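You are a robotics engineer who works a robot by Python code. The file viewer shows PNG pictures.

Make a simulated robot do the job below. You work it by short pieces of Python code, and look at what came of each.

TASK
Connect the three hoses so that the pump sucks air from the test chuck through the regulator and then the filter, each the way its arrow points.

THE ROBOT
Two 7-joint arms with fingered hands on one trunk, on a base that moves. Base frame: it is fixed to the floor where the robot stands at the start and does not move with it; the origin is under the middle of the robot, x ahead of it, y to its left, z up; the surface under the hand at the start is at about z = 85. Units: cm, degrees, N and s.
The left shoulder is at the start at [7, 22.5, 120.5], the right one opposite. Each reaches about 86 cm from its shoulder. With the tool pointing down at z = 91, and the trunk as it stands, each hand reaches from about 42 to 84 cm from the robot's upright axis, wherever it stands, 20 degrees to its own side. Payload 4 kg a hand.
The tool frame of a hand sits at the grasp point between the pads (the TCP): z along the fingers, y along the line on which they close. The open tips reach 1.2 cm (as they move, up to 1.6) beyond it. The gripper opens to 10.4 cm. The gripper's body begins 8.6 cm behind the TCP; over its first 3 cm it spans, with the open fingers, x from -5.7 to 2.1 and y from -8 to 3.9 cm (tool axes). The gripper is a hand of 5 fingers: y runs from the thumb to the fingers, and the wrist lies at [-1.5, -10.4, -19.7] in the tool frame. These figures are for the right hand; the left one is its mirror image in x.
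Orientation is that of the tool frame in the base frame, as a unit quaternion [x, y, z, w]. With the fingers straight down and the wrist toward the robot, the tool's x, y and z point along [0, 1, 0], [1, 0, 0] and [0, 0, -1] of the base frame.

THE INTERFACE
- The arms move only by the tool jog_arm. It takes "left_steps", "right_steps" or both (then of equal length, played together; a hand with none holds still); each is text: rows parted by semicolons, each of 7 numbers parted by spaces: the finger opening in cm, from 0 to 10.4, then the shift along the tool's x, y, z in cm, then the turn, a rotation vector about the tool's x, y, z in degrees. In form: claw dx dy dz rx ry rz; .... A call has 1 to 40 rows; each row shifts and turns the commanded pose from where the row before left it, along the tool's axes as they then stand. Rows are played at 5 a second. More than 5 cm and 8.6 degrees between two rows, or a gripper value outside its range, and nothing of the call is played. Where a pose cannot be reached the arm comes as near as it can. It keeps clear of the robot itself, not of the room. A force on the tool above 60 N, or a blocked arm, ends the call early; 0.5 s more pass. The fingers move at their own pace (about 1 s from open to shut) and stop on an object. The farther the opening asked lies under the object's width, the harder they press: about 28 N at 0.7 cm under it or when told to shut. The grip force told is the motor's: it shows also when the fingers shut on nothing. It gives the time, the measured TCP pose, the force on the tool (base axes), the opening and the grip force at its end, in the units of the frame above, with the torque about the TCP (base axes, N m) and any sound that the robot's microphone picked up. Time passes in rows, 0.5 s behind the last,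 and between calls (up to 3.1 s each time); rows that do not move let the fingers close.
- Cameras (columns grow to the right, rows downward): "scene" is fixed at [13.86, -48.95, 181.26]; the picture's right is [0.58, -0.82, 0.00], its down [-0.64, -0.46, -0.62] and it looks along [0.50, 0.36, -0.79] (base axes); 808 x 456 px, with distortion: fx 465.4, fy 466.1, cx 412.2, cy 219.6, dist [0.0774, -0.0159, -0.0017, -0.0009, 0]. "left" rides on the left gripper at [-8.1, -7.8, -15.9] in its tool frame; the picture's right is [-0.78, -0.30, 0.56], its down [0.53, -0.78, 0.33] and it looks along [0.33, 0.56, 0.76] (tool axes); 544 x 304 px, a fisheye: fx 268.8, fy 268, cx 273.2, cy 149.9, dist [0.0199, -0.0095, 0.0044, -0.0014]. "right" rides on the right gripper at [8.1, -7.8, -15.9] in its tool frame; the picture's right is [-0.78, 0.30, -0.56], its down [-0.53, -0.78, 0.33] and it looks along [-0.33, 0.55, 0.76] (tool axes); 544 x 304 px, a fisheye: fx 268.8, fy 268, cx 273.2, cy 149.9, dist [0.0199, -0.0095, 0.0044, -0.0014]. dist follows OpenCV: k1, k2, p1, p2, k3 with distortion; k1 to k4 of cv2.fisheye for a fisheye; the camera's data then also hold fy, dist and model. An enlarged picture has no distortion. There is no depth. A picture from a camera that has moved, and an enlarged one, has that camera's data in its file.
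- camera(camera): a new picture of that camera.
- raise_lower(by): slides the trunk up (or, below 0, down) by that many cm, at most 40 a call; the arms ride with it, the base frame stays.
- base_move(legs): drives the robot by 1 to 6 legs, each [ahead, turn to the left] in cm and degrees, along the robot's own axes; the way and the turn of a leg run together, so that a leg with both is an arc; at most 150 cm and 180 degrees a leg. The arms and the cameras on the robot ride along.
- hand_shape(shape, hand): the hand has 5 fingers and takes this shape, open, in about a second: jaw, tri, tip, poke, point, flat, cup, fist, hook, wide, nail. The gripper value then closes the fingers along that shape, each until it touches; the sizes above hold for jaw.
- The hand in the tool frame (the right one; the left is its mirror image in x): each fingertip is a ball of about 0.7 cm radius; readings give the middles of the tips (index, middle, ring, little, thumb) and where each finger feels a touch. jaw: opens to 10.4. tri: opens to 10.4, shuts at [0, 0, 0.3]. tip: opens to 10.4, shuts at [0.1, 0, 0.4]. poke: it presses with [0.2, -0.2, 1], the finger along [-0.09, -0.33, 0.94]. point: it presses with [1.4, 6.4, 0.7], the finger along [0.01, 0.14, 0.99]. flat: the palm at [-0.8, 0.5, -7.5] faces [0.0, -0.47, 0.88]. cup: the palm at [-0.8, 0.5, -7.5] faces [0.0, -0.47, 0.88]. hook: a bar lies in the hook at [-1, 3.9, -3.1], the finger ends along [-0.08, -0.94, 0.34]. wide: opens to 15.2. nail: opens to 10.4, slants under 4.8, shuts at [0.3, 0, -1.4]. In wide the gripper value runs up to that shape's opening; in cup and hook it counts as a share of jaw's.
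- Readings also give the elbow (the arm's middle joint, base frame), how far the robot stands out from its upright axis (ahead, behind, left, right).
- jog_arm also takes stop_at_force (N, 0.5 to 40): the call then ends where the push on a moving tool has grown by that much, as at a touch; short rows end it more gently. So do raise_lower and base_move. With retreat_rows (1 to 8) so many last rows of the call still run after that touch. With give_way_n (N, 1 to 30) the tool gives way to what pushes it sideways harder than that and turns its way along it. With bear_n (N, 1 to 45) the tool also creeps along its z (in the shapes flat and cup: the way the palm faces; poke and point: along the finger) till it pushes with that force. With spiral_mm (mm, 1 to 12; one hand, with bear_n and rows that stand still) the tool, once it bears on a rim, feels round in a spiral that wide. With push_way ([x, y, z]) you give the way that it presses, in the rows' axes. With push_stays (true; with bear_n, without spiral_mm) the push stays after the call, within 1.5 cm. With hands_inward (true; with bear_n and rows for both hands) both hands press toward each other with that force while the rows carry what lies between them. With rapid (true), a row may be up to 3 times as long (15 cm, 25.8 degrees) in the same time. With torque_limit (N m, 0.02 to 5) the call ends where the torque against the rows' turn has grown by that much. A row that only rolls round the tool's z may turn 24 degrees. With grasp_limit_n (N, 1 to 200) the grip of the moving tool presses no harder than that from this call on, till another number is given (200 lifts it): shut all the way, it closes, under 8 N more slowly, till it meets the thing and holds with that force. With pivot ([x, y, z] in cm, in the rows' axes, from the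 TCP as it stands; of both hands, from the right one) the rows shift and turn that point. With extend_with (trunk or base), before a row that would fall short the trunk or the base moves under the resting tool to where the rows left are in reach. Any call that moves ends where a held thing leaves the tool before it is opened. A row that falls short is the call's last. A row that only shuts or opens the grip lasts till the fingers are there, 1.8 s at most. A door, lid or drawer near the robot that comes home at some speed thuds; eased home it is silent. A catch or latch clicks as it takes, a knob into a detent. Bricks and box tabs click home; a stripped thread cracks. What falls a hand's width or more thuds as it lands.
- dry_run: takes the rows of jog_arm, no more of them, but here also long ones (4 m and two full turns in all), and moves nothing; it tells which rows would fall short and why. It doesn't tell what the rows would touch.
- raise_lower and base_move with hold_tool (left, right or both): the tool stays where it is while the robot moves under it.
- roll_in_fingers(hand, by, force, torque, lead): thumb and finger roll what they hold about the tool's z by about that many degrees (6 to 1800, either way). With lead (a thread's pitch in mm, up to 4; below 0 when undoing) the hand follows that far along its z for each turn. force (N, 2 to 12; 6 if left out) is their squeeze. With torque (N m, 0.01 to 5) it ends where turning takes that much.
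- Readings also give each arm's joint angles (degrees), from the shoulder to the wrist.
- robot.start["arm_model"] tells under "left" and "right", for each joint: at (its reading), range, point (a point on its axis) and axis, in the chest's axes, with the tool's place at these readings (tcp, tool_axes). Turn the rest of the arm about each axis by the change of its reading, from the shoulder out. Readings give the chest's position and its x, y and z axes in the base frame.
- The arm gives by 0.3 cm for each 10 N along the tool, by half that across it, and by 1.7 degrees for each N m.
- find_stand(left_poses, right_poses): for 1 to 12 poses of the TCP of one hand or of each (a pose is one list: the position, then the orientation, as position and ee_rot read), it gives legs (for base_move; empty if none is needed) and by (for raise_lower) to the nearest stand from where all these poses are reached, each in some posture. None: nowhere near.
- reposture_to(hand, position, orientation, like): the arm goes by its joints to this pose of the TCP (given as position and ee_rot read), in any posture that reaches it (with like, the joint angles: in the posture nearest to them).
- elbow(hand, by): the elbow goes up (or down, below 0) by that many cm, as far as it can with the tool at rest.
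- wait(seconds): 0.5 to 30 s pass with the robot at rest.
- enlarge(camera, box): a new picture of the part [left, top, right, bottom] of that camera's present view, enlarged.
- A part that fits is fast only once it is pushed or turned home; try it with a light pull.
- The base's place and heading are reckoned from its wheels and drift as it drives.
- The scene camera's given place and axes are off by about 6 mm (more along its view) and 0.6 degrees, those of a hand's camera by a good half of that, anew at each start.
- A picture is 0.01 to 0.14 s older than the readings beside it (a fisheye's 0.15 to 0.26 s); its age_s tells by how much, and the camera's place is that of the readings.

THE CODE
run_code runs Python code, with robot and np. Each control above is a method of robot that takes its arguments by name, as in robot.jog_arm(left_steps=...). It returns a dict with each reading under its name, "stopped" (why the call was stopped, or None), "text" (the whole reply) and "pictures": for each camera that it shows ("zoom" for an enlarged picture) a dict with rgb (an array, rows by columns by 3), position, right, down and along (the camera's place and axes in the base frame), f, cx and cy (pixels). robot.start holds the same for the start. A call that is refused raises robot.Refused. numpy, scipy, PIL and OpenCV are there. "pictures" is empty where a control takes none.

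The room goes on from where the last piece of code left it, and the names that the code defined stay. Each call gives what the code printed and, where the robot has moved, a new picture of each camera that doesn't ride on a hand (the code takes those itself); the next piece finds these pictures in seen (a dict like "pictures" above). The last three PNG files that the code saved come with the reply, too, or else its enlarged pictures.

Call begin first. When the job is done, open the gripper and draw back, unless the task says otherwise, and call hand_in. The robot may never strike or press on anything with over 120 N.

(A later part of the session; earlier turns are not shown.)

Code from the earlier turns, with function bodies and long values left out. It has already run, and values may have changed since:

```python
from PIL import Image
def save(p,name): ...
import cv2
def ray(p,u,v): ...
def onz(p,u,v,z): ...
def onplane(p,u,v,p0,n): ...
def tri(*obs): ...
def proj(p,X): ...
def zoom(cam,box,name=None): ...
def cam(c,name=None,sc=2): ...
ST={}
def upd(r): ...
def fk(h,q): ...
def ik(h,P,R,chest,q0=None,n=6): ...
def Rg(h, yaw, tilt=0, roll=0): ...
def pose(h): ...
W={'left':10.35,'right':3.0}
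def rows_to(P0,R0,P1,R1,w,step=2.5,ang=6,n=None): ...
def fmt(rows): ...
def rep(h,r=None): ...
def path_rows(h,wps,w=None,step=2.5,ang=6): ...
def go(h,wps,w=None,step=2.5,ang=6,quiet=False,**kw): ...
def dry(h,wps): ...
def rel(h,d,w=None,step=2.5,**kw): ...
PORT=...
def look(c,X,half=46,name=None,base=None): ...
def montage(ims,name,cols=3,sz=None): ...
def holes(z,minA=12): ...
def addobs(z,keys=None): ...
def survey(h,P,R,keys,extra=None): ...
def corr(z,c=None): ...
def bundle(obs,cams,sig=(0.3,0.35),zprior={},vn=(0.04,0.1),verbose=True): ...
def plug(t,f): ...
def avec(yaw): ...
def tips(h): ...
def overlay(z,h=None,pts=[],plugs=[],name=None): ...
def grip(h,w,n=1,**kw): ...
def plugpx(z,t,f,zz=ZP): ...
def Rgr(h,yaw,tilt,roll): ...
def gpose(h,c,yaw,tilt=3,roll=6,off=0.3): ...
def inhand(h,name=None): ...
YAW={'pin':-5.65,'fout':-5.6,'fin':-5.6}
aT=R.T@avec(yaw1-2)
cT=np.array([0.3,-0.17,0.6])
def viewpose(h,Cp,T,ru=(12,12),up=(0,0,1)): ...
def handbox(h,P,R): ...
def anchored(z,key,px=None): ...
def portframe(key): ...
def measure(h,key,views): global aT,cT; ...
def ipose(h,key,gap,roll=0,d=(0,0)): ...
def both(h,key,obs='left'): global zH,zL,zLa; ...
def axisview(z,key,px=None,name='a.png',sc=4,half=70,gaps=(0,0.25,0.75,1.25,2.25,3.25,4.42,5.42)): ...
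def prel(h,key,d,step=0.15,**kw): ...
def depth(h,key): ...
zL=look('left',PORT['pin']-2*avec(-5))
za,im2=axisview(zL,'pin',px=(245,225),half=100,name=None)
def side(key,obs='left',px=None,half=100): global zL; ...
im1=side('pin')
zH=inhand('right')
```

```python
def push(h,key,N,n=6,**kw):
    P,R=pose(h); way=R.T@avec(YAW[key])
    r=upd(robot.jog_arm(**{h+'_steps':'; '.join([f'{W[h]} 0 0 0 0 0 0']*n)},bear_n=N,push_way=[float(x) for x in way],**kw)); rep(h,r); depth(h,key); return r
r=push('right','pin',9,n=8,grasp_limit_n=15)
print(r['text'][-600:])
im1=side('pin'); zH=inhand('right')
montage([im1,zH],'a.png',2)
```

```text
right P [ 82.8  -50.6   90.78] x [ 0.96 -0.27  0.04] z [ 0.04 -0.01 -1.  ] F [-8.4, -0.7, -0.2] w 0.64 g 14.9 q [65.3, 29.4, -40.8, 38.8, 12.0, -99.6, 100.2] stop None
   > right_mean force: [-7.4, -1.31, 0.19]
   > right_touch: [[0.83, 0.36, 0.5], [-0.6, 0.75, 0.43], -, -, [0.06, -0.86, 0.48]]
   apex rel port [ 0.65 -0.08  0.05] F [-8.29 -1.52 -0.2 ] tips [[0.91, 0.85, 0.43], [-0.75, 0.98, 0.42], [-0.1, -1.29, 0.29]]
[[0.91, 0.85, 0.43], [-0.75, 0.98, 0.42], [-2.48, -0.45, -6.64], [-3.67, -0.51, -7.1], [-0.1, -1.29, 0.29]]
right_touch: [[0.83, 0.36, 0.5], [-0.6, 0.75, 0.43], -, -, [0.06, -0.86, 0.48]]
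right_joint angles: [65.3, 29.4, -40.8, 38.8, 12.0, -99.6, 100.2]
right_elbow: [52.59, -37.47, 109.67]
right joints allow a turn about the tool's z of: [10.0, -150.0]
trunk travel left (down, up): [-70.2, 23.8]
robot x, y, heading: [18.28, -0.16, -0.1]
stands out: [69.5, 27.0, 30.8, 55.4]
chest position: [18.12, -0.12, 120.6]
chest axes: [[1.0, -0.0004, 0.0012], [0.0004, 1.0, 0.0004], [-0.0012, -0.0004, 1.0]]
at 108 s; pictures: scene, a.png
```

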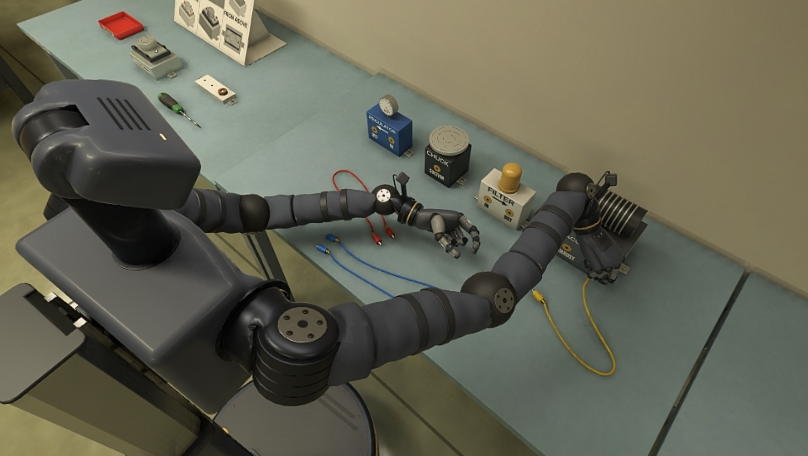

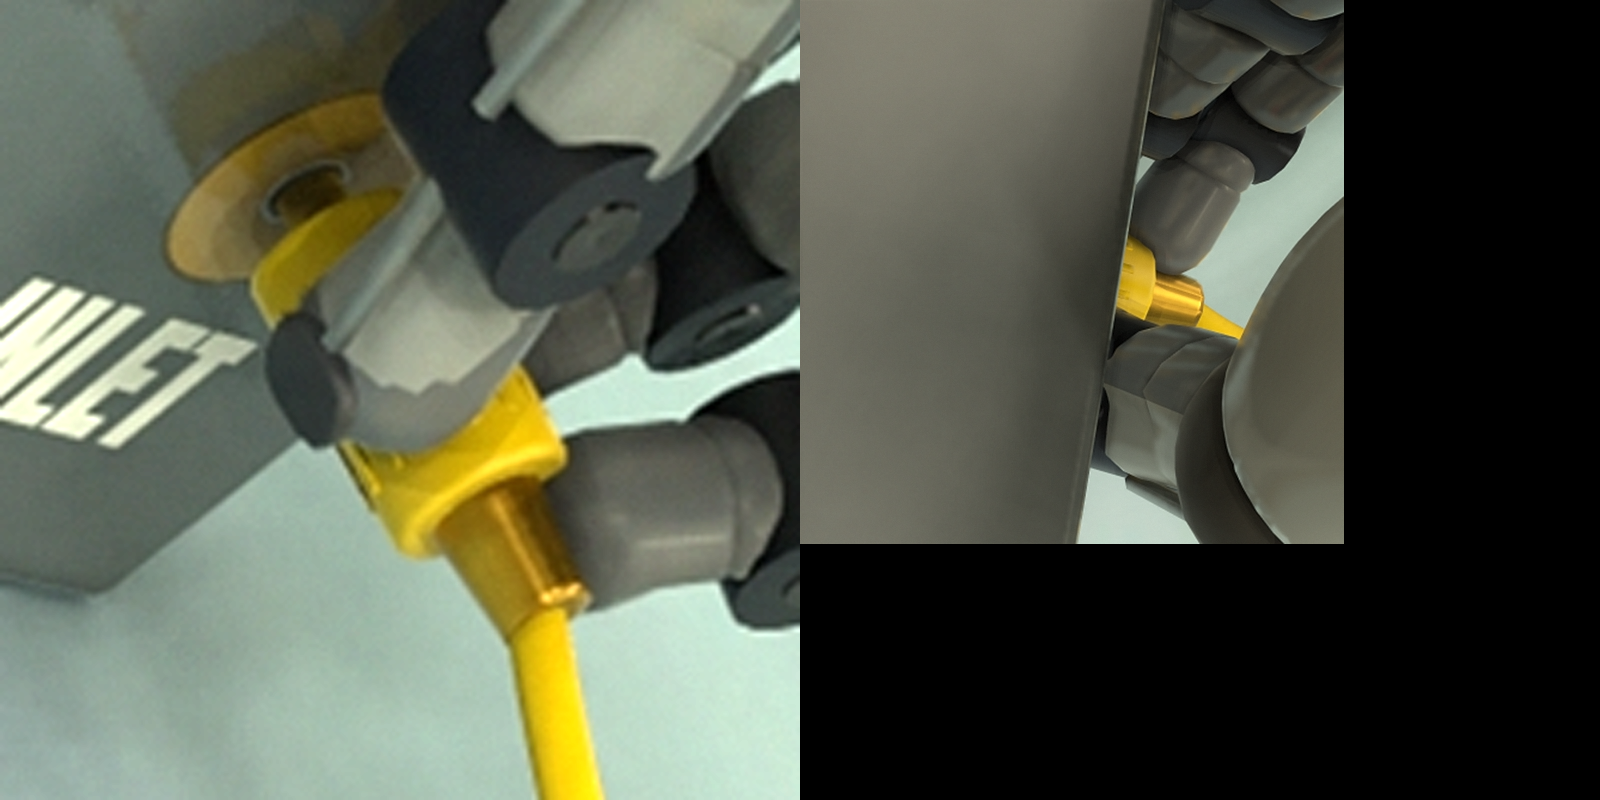

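```python
for i in range(3):
    r=upd(robot.wait(seconds=0.5)); print(r['right_mean force'],r['right_torque'],r['right_grip_force'])
look('left',PORT['pin']+[-2,0,5],half=70,name='a.png')
cam('right','b.png');
```

```text
[-8.39, -0.97, 0.69] [-0.04, 0.04, -0.03] 15.0
[-8.7, -0.23, 0.27] [-0.03, 0.06, -0.04] 14.8
[-8.03, -0.77, 0.12] [-0.01, 0.08, 0.01] 15.1
at 110 s; pictures: scene, a.png, b.png
```

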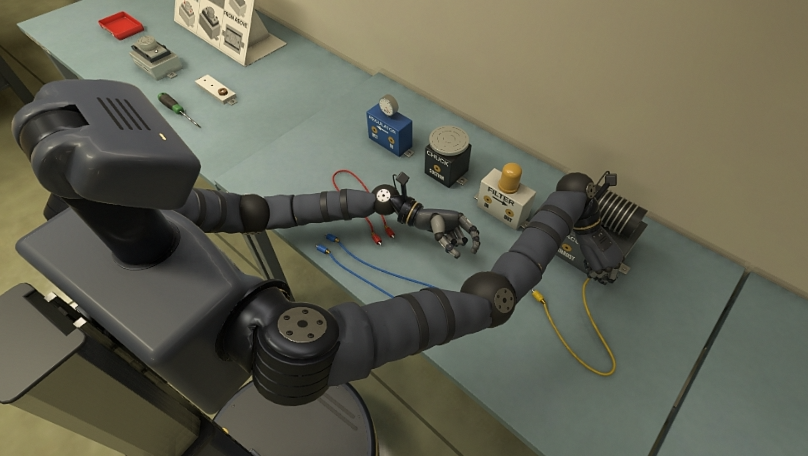

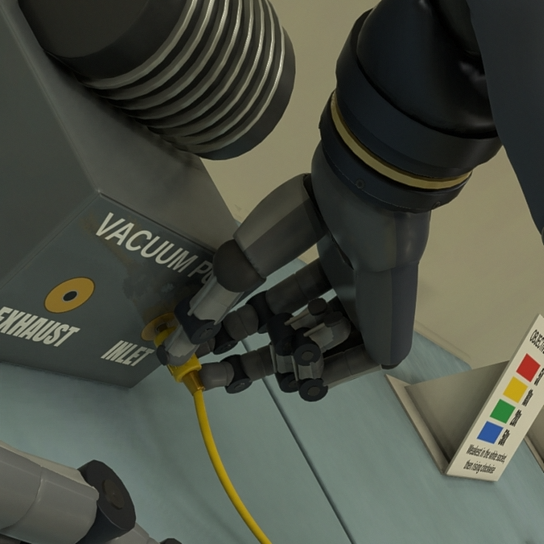

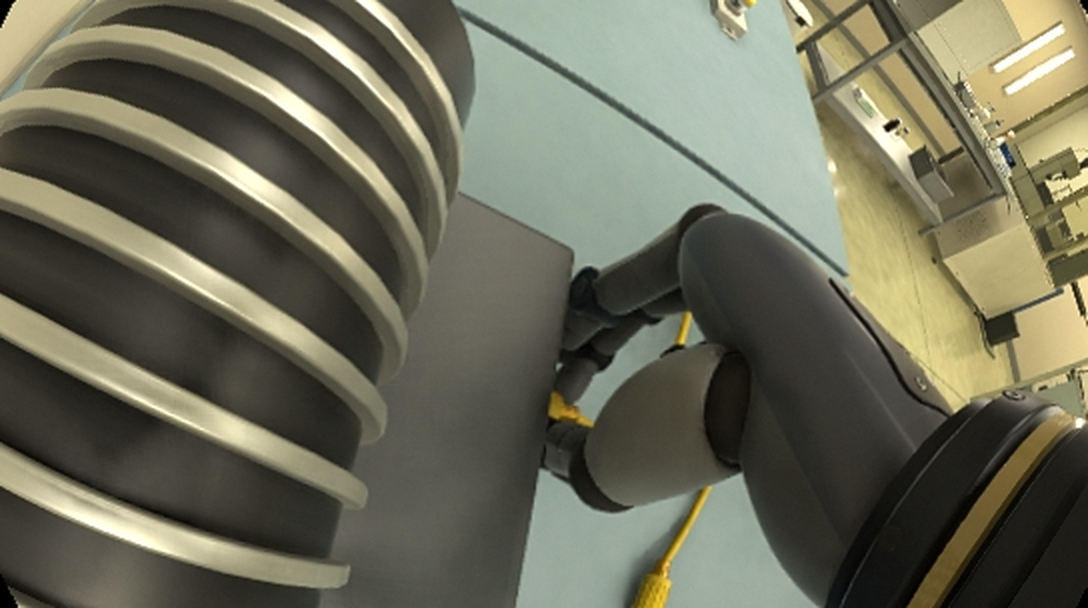

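```python
r=push('right','pin',14,n=8,grasp_limit_n=25)
print(r['right_torque'],[k for k in r if 'sound' in k])
im1=side('pin'); zH=inhand('right')
montage([im1,zH],'a.png',2)
```

```text
right P [ 83.38 -50.53  90.98] x [ 0.96 -0.26  0.04] z [ 0.04 -0.01 -1.  ] F [-5.8, -0.9, 3.1] w 0.63 g 4.8 q [66.9, 28.1, -41.1, 35.5, 11.5, -98.0, 99.7] stop None
   > right_mean force: [-8.92, 0.73, 1.87]
   > right_touch: [[0.78, 0.38, 0.66], [-1.05, 0.64, 0.63], -, -, [0.06, -0.78, 0.6]]
   apex rel port [1.22 0.05 0.25] F [-5.68 -1.47  3.1 ] tips [[0.78, 0.72, 0.38], [-0.87, 0.99, 0.37], [-0.07, -1.21, 0.26]]
[0.01, 0.04, 0.02] []
at 112 s; pictures: scene, a.png
```

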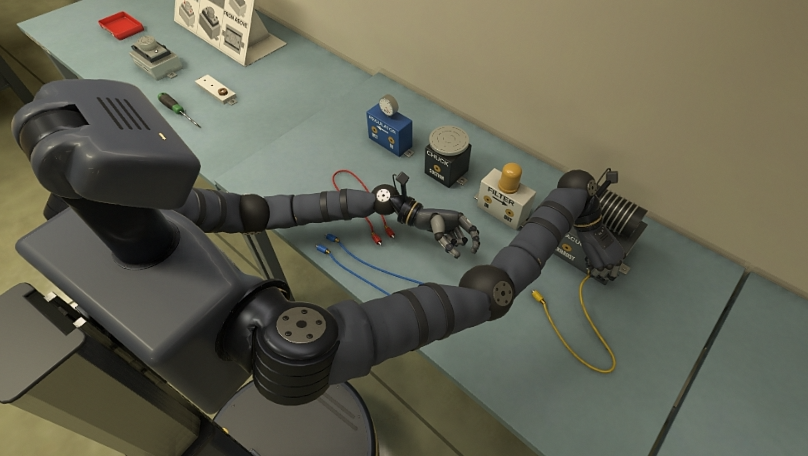

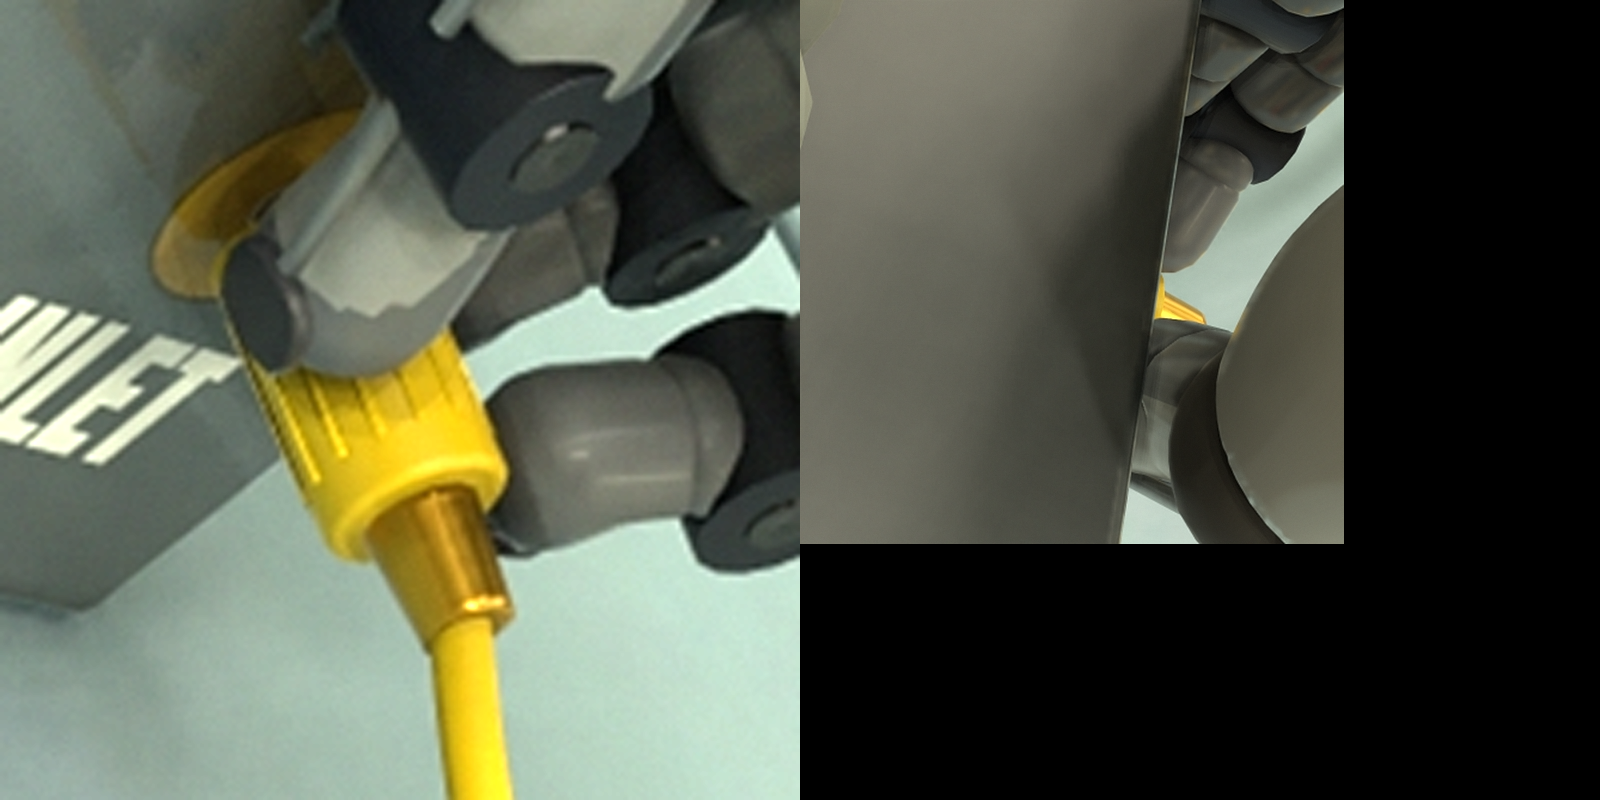

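```python
for i in range(4):
    r=prel('right','pin',(-0.12,0,0),quiet=True); r=upd(robot.wait(seconds=0.5)); print(r['right_mean force'],r['right_grip_force'],r.get('right_touch'))
depth('right','pin')
im1=side('pin'); zH=inhand('right')
montage([im1,zH],'a.png',2)
```

```text
[-3.49, 0.63, 3.62] 4.5 [[0.82, 0.32, 0.73], [-0.99, 0.59, 0.75], None, None, [0.06, -0.81, 0.67]]
[-1.6, -0.23, 4.09] 4.8 [[0.81, 0.27, 0.68], [-1.02, 0.51, 0.7], None, None, [0.12, -0.75, 0.67]]
[0.49, -0.74, 4.18] 5.3 [[0.81, 0.35, 0.72], [-0.97, 0.48, 0.68], None, None, [0.02, -0.8, 0.61]]
[1.73, -0.87, 3.25] 5.2 [[0.83, 0.28, 0.67], [-1.08, 0.58, 0.65], None, None, [0.21, -0.84, 0.74]]
   apex rel port [1.19 0.1  0.15] F [ 2.11 -1.    3.6 ] tips [[0.85, 0.68, 0.48], [-0.84, 1.07, 0.23], [0.16, -1.2, 0.32]]
at 116 s; pictures: scene, a.png
```

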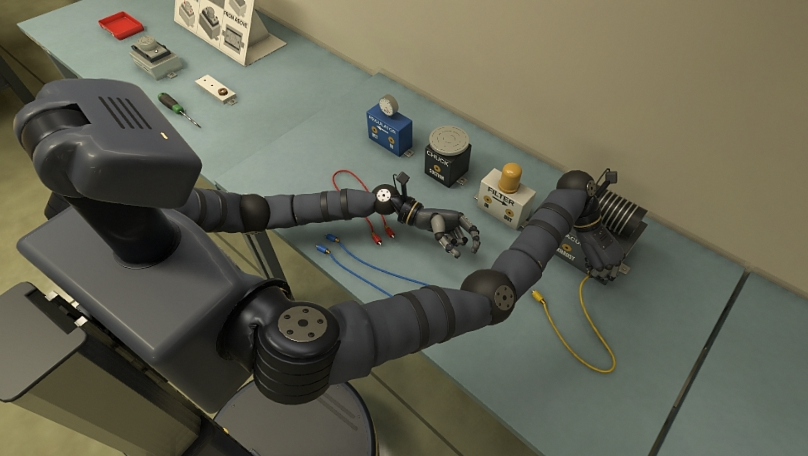

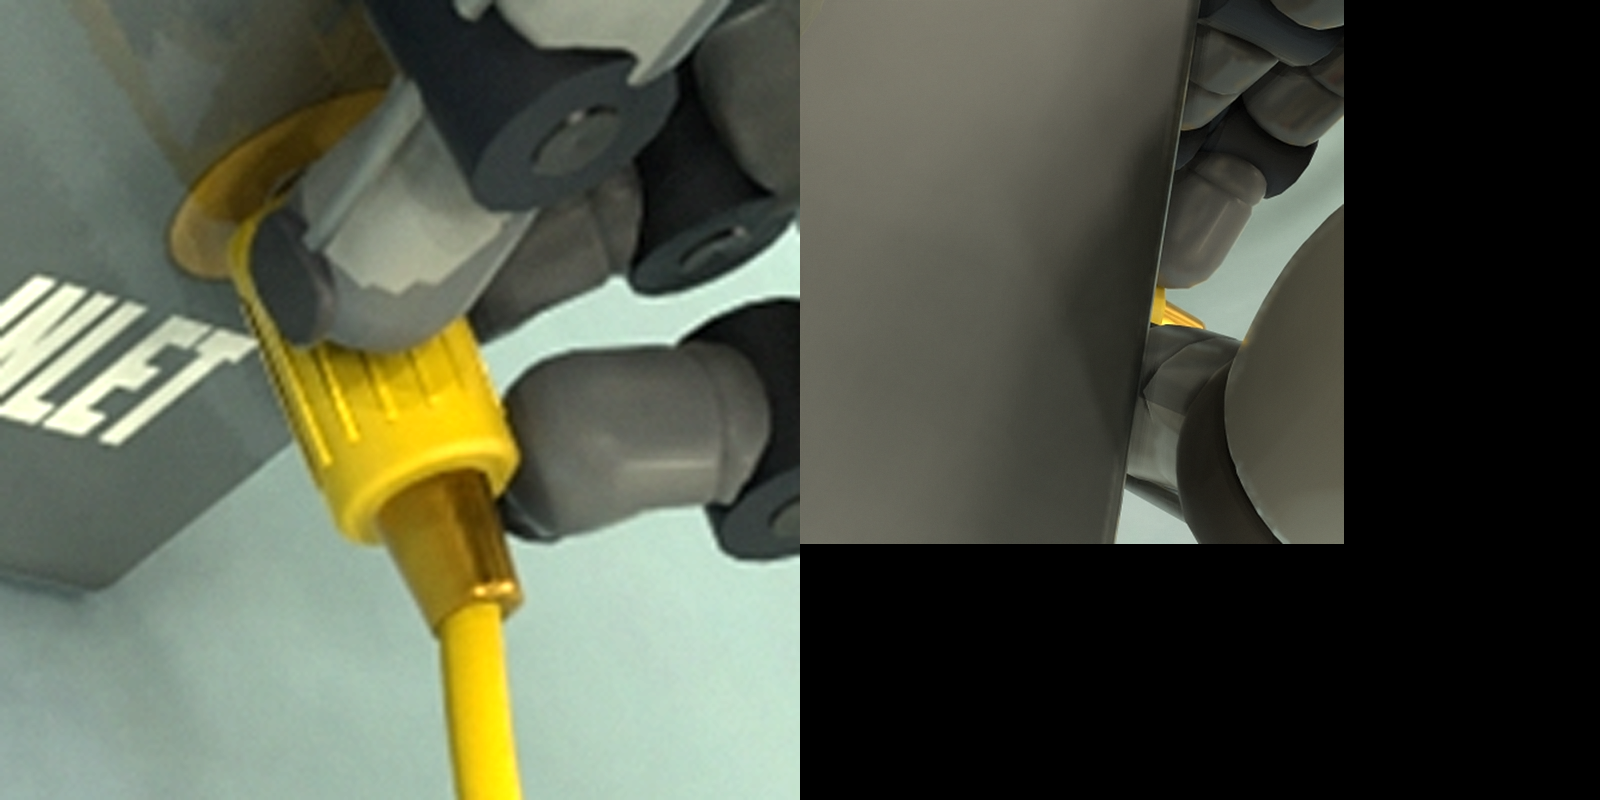

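```python
prel('right','pin',(-0.0,0,0.1),quiet=True)
grip('right',3.2)
prel('right','pin',(-1.0,0,0.3),step=0.5,quiet=True)
prel('right','pin',(-2,0,3),step=1)
im1=side('pin'); Image.fromarray(im1).save('a.png')
look('scene',PORT['pin']-2*avec(-5),half=67,name='b.png');
```

```text
right P [ 83.35 -50.55  91.09] x [ 0.96 -0.26  0.05] z [ 0.05 -0.01 -1.  ] F [-0.9, -0.2, 0.9] w 3.24 g 0.1 q [66.0, 29.0, -40.7, 38.0, 11.6, -99.0, 100.0] stop None
   > right_mean force: [0.01, -0.12, 1.04]
   tips [[0.79, 2.29, 0.42], [-0.97, 2.29, 0.43], [-2.52, -0.68, -5.6], [-3.74, -0.77, -6.26], [0.02, -2.39, 0.25]]
right P [ 80.14 -50.16  94.22] x [ 0.96 -0.26  0.05] z [ 0.05 -0.01 -1.  ] F [-0.5, 0.2, 0.3] w 3.24 g 0.0 q [60.7, 35.9, -37.9, 56.5, 13.6, -109.8, 100.7] stop None
at 121 s; pictures: scene, a.png, b.png
```

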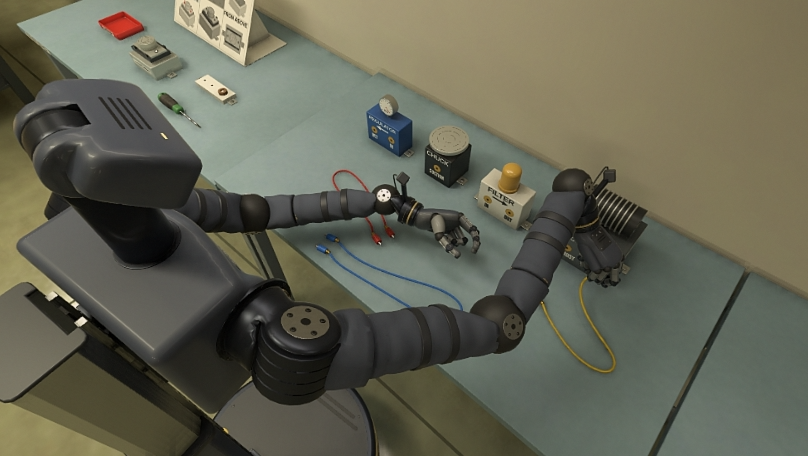

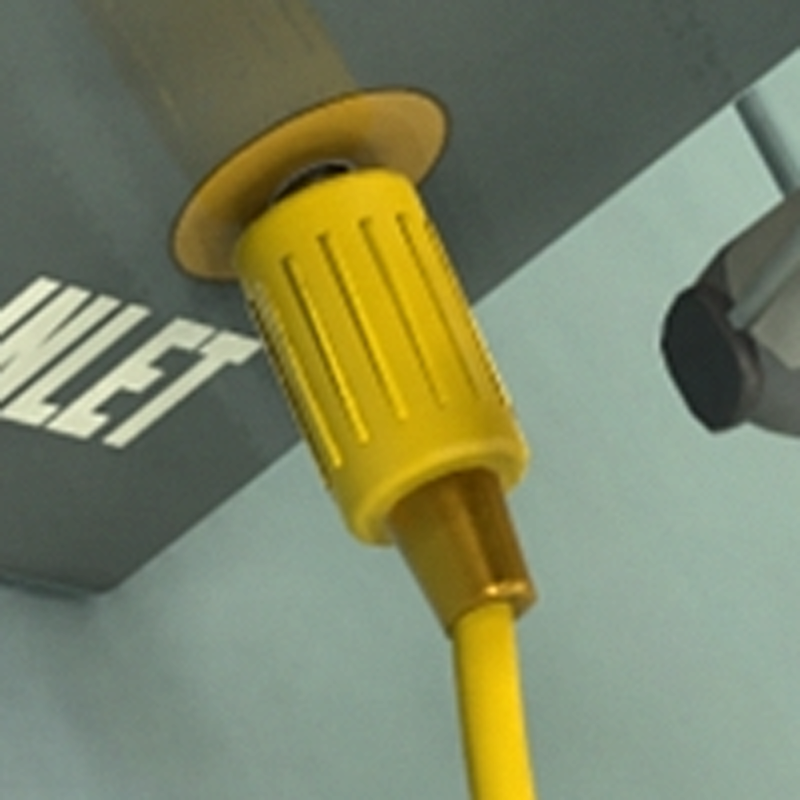

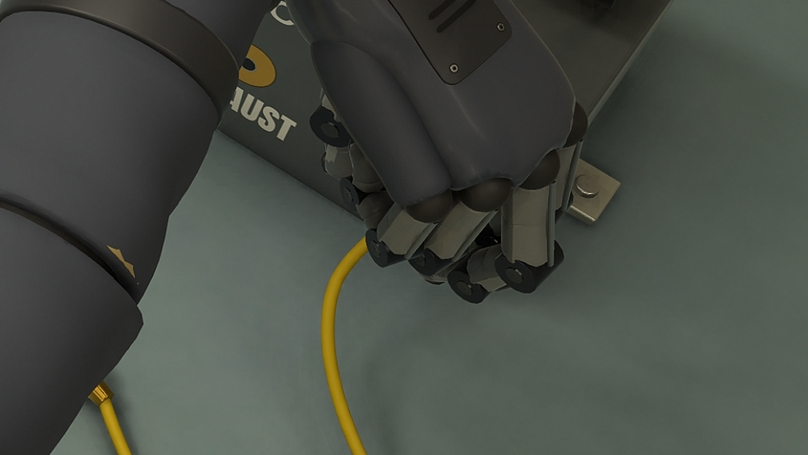

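```python
prel('right','pin',(-2,0,1),step=1,quiet=True)
upd(robot.hand_shape(shape='tip',hand='right')); grip('right',3.2)
def shoulderpose(h,key,back=3.6,dz=-0.15,dy=0,tilt=25,roll=0):
    B=portframe(key); R=Rg(h,YAW[key],tilt,roll); s=1 if h=='right' else -1
    return PORT[key]+B@np.array([-back,dy,dz])-R@np.array([0.05*s,0,0.3]),R
Ps,Rs=shoulderpose('right','pin')
dry('right',[(Ps+[0,0,4],Rs),(Ps,Rs)])
go('right',[(Ps+[0,0,4],Rs)],step=1,ang=5)
upd(robot.wait(seconds=0.5))
zH=look('right',PORT['pin']-2*avec(-5)); 
overlay(zH,'right',plugs=[(PORT['pin']-1.52*avec(YAW['pin']),avec(YAW['pin']))],name='a.png'); save(zH,'b.png')
```

```text
right P [ 78.31 -49.94  95.03] x [ 0.96 -0.26  0.05] z [ 0.05 -0.01 -1.  ] F [0.4, 0.0, -0.9] w 3.34 g 0.0 q [57.8, 38.8, -36.2, 64.4, 14.8, -114.0, 101.4] stop None
   > right_mean force: [0.17, -0.11, 0.04]
   tips [[0.13, 2.17, 0.4], [-0.89, -0.42, -4.7], [-2.53, -0.76, -5.47], [-3.61, -0.85, -6.2], [-0.06, -2.35, 0.28]]
every row is in reach
right fingertips at the last pose, as now bent (base frame): [[81.1, -52.4, 89.8], [78.3, -49.5, 94.0], [76.6, -49.0, 94.1], [75.3, -48.7, 94.3], [81.4, -47.9, 89.9]]
right P [ 81.   -50.04  94.2 ] x [ 0.9  -0.1   0.42] z [ 0.41 -0.04 -0.91] F [-0.6, 0.2, -0.3] w 3.35 g 0.0 q [44.5, 46.2, -32.5, 82.3, 13.5, -95.8, 112.9] stop None
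at 126 s; pictures: scene, a.png, b.png
```

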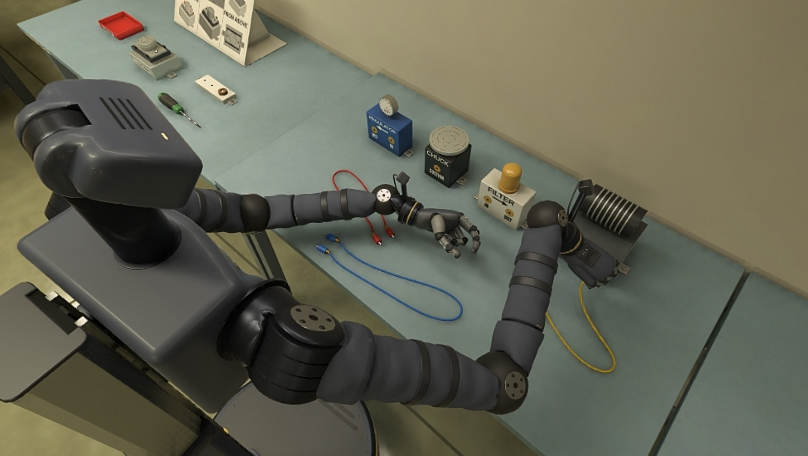

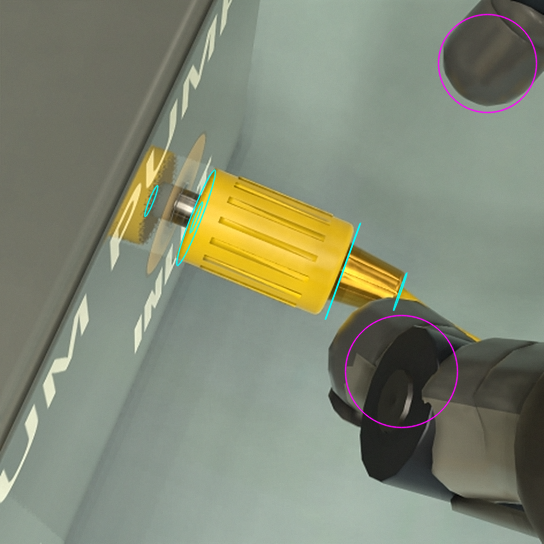

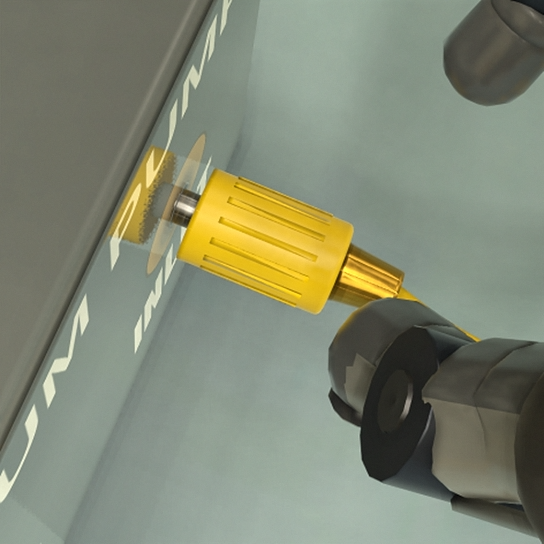

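```python
Ps,Rs=shoulderpose('right','pin',back=3.5,dz=-0.05)
go('right',[(Ps,Rs)],step=0.7,stop_at_force=3)
grip('right',0,n=3,grasp_limit_n=8)
zA=look('right',PORT['pin']-2*avec(-5)); imA=side('pin',half=147)
r=push('right','pin',12,n=10,grasp_limit_n=15)
zB=look('right',PORT['pin']-2*avec(-5)); imB=side('pin',half=147)
montage([zA,zB],'a.png',2); montage([imA,imB],'b.png',2)
```

```text
right P [ 81.32 -50.18  90.03] x [ 0.9  -0.09  0.42] z [ 0.42 -0.04 -0.91] F [-0.9, -0.7, -0.4] w 3.35 g 0.0 q [41.3, 44.6, -33.1, 79.3, 11.3, -90.6, 114.9] stop None
right P [ 81.28 -50.17  90.17] x [ 0.9  -0.09  0.42] z [ 0.42 -0.05 -0.91] F [-0.5, 0.4, -0.1] w 0.24 g 8.2 q [41.3, 44.7, -33.0, 79.3, 11.3, -90.7, 114.8] stop None
   > right_mean force: [-0.24, -0.04, 0.38]
   > right_touch: [[0.08, 0.41, 0.51], -, -, -, [-0.03, -0.52, 0.42]]
   tips [[0.08, 0.8, 0.4], [-0.86, -0.36, -5.28], [-2.52, -0.72, -6.0], [-3.57, -0.71, -6.66], [0.04, -1.02, 0.31]]
right P [ 81.74 -50.31  90.19] x [ 0.9  -0.09  0.42] z [ 0.41 -0.05 -0.91] F [-11.5, -0.5, -0.1] w 0.23 g 14.8 q [42.3, 43.8, -33.3, 77.4, 10.9, -90.5, 114.2] stop None
   > right_mean force: [-8.34, -0.05, 0.57]
   > right_touch: [[0.1, 0.34, 0.46], -, -, -, [-0.21, -0.41, 0.35]]
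   apex rel port [-0.42  0.54  0.51] F [-11.39  -1.63  -0.1 ] tips [[0.08, 0.8, 0.4], [-0.93, -0.11, -5.91], [-0.26, -0.92, 0.19]]
at 133 s; pictures: scene, a.png, b.png
```

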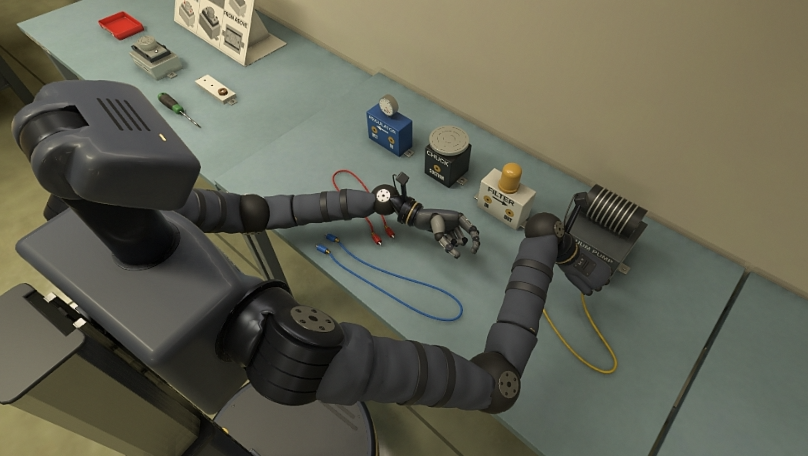

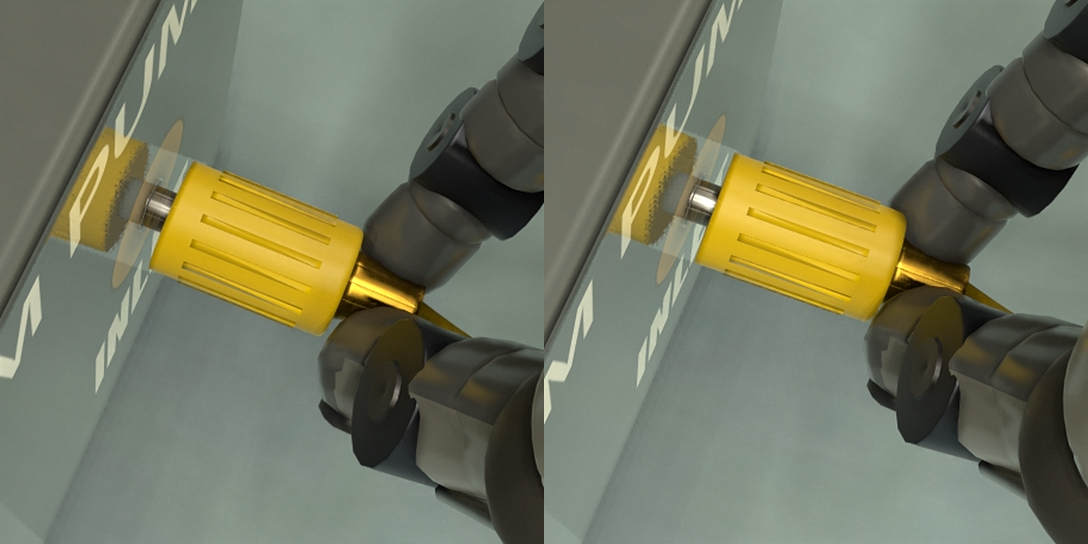

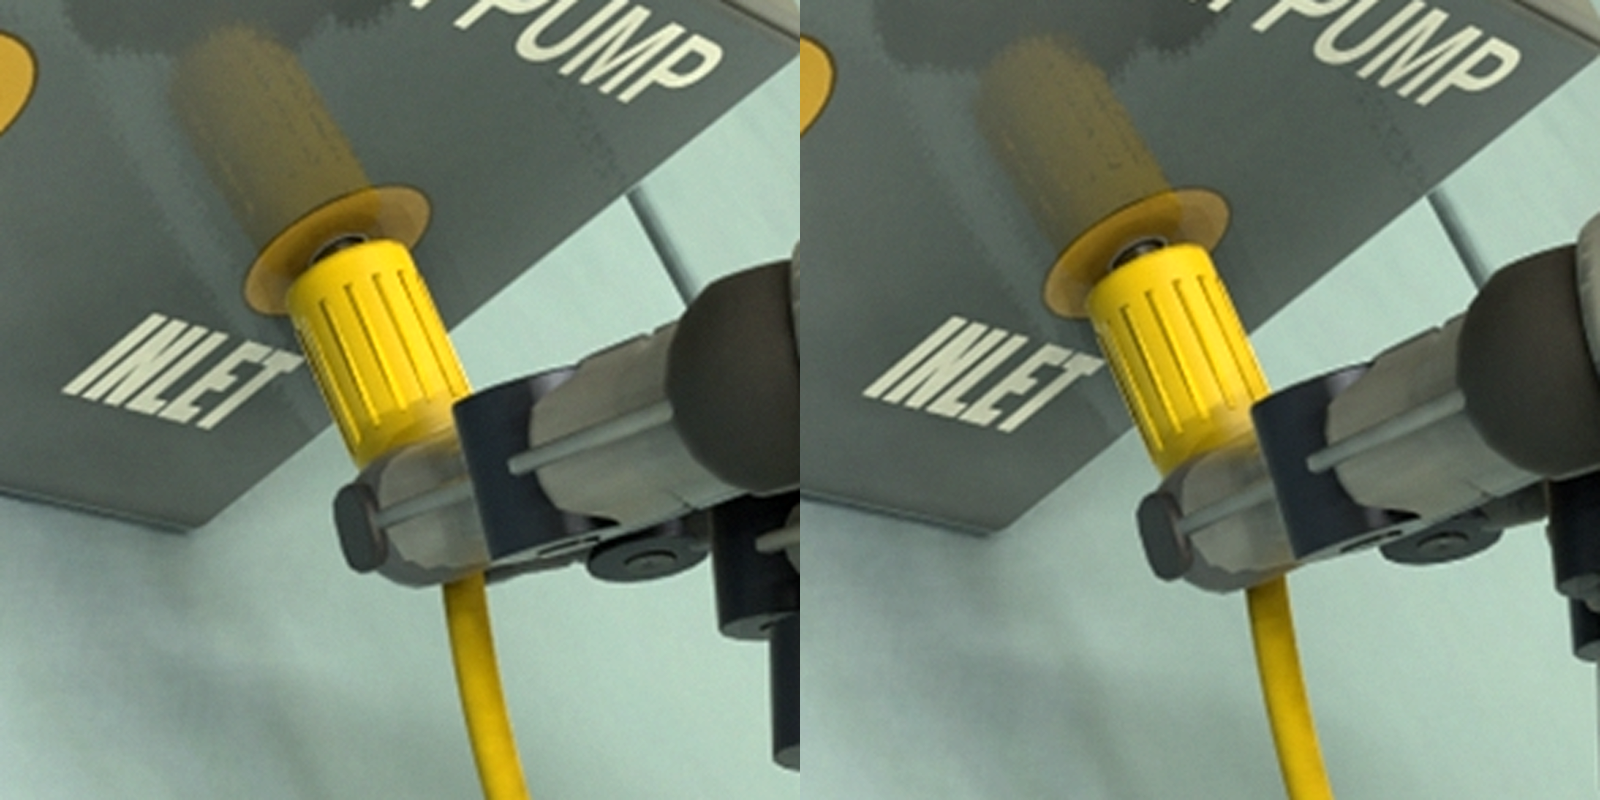

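```python
r=push('right','pin',20,n=10,grasp_limit_n=25)
zB=look('right',PORT['pin']-2*avec(-5)); imB=side('pin',half=147)
montage([zB,imB],'a.png',2)
```

```text
right P [ 81.89 -50.57  90.3 ] x [ 0.91 -0.1   0.41] z [ 0.41 -0.05 -0.91] F [-18.1, -1.0, 1.9] w 0.1 g 25.4 q [43.3, 43.1, -33.5, 75.7, 10.5, -90.4, 113.7] stop None
   > right_mean force: [-16.47, -0.29, 1.35]
   > right_touch: [[0.09, 0.5, 0.57], -, -, -, [-0.35, -0.22, 0.34]]
   apex rel port [-0.23  0.28  0.6 ] F [-17.91  -2.78   1.9 ] tips [[0.08, 0.8, 0.4], [-0.93, -0.11, -5.91], [-0.52, -0.71, 0.21]]
at 135 s; pictures: scene, a.png
```

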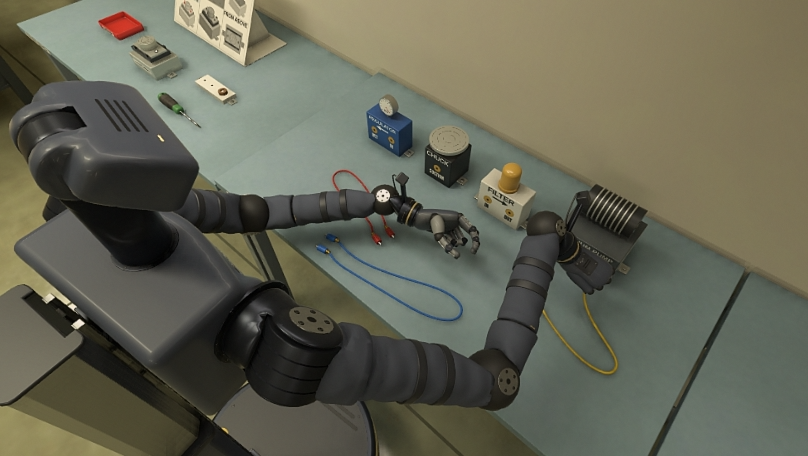

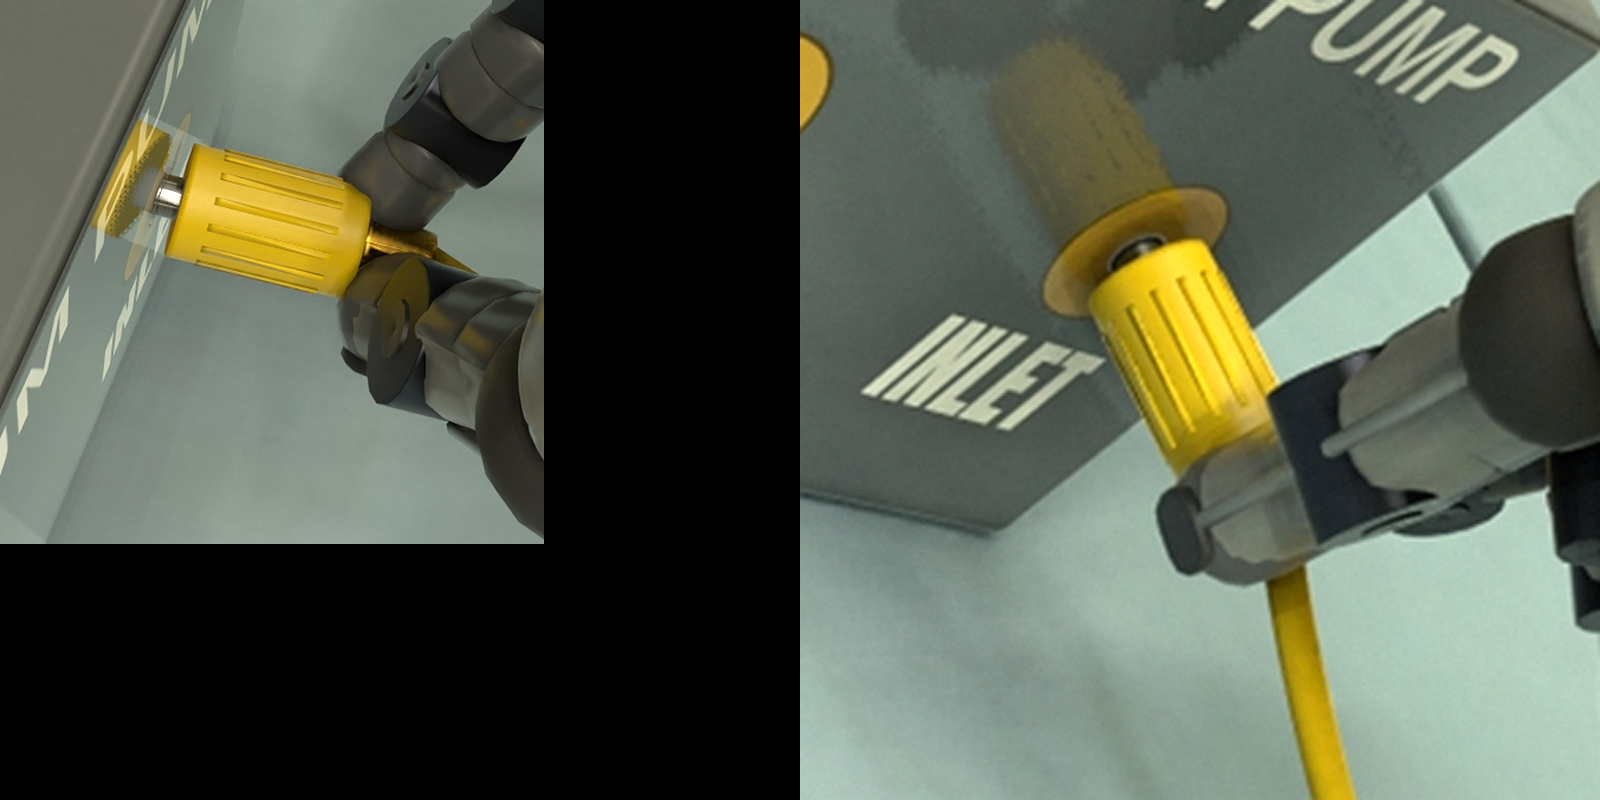

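```python
def pushrows(h,key,N,ds,**kw):
    P,R=pose(h); B=portframe(key); way=R.T@B[:,0]
    rows=[[W[h],*(R.T@B@np.array([0,d[0],d[1]])),0,0,0] for d in ds]
    r=upd(robot.jog_arm(**{h+'_steps':fmt(rows)},bear_n=N,push_way=[float(x) for x in way],**kw)); rep(h,r); print('  tips',np.array(ST[h+'_fingertips'])[[0,4]].tolist()); return r
pushrows('right','pin',18,[(0.12,0)]*4+[(0,0)]*4)
zA=look('right',PORT['pin']-2*avec(-5))
pushrows('right','pin',20,[(0,0.1)]*2+[(0,-0.1)]*4+[(0,0.1)]*2+[(0.1,0)]*2+[(-0.1,0)]*4+[(0.1,0)]*2+[(0,0)]*3)
zB=look('right',PORT['pin']-2*avec(-5)); imB=side('pin',half=147)
montage([zA,zB],'a.png',2); Image.fromarray(imB).save('b.png')
```

```text
right P [ 81.83 -50.34  90.25] x [ 0.9  -0.1   0.41] z [ 0.41 -0.05 -0.91] F [-18.8, -4.4, 1.5] w 0.07 g 25.4 q [43.4, 42.8, -33.6, 75.9, 10.1, -90.9, 114.0] stop None
   > right_mean force: [-18.87, -4.56, 1.22]
   > right_touch: [[0.03, 0.55, 0.42], -, -, -, [-0.37, -0.2, 0.23]]
  tips [[0.15, 0.9, 0.54], [-0.52, -0.71, 0.21]]
right P [ 82.   -50.3   90.25] x [ 0.9  -0.1   0.41] z [ 0.41 -0.05 -0.91] F [-19.4, -3.7, 1.6] w 0.01 g 25.4 q [43.5, 42.5, -33.4, 75.5, 9.9, -90.8, 113.8] stop None
   > right_mean force: [-19.95, -3.84, 0.92]
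   > right_touch: [[0.23, 0.6, 0.51], -, -, -, [-0.42, -0.19, 0.22]]
  tips [[0.15, 0.9, 0.54], [-0.49, -0.58, 0.15]]
at 141 s; pictures: scene, a.png, b.png
```

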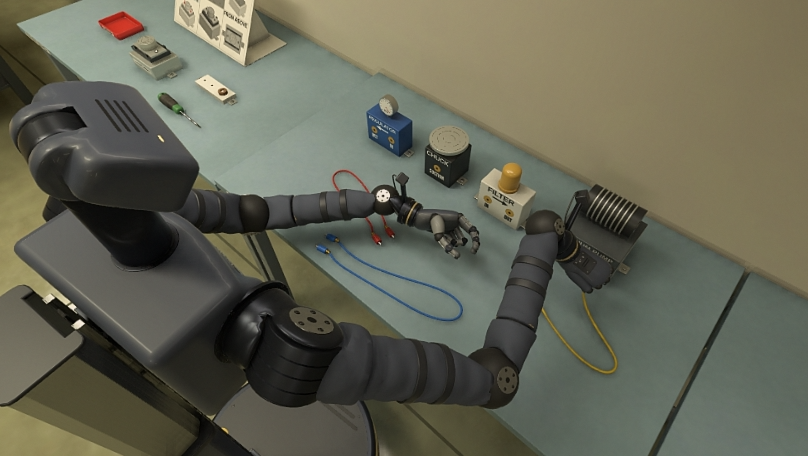

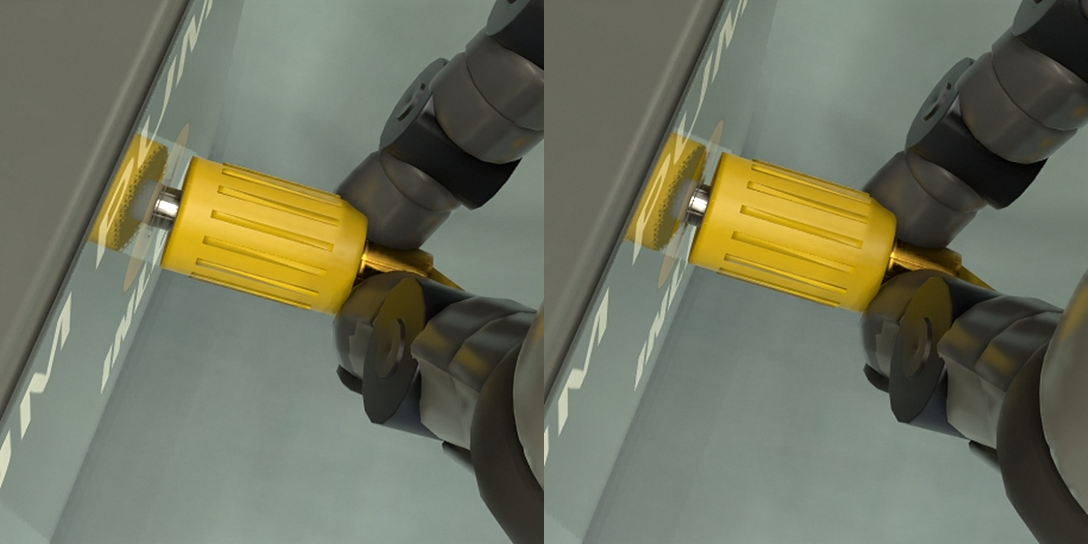

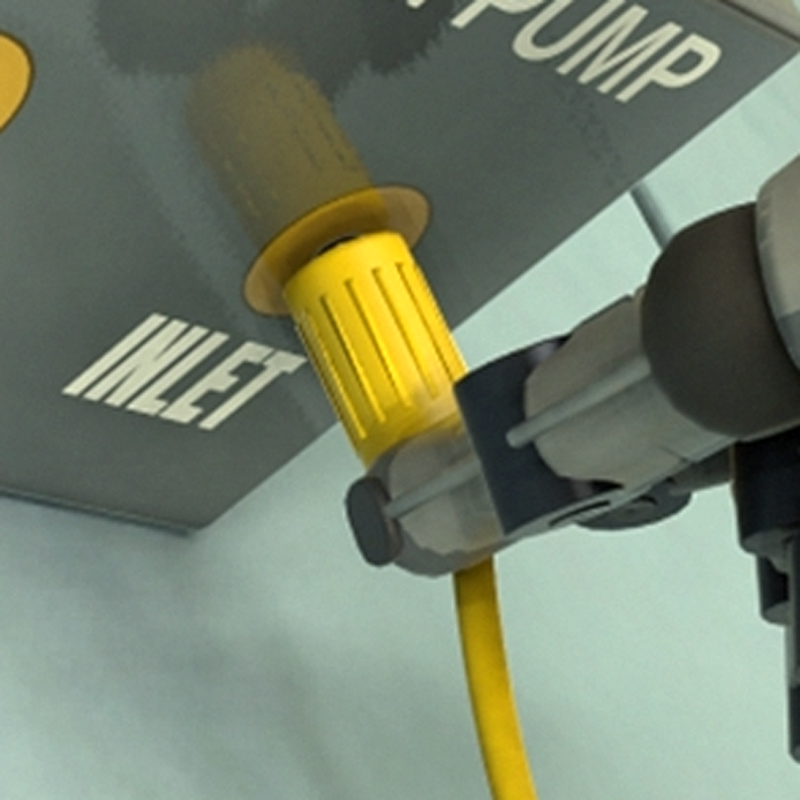

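```python
wig=[(0,0.1)]*2+[(0,-0.1)]*4+[(0,0.1)]*2+[(0.1,0)]*2+[(-0.1,0)]*4+[(0.1,0)]*2
pushrows('right','pin',20,[(0.12,0)]*4+[(0,0)]*3)
zA=look('right',PORT['pin']-2*avec(-5))
pushrows('right','pin',22,wig*2+[(0,0)]*3)
zB=look('right',PORT['pin']-2*avec(-5)); imB=side('pin',half=147)
montage([zA,zB],'a.png',2); Image.fromarray(imB).save('b.png')
```

```text
right P [ 82.08 -50.04  90.25] x [ 0.91 -0.1   0.41] z [ 0.41 -0.06 -0.91] F [-20.2, -5.6, 1.3] w 0.0 g 24.7 q [43.7, 42.0, -33.5, 75.5, 9.4, -91.3, 114.0] stop None
   > right_mean force: [-19.72, -5.77, 2.23]
   > right_touch: [[0.15, 0.8, 0.46], -, -, -, [-0.42, -0.17, 0.34]]
   > heard: snap
  tips [[0.1, 1.04, 0.49], [-0.41, -0.62, 0.05]]
right P [ 82.1  -49.99  90.34] x [ 0.9  -0.1   0.42] z [ 0.41 -0.05 -0.91] F [-23.9, -3.7, 3.6] w 0.01 g 24.9 q [43.5, 41.8, -33.0, 75.4, 9.3, -91.1, 113.7] stop None
   > right_mean force: [-22.05, -4.94, 3.86]
   > right_touch: [[0.21, 0.79, 0.53], -, -, -, [-0.45, -0.04, 0.33]]
  tips [[0.1, 1.04, 0.49], [-0.41, -0.62, 0.05]]
at 150 s; pictures: scene, a.png, b.png
```

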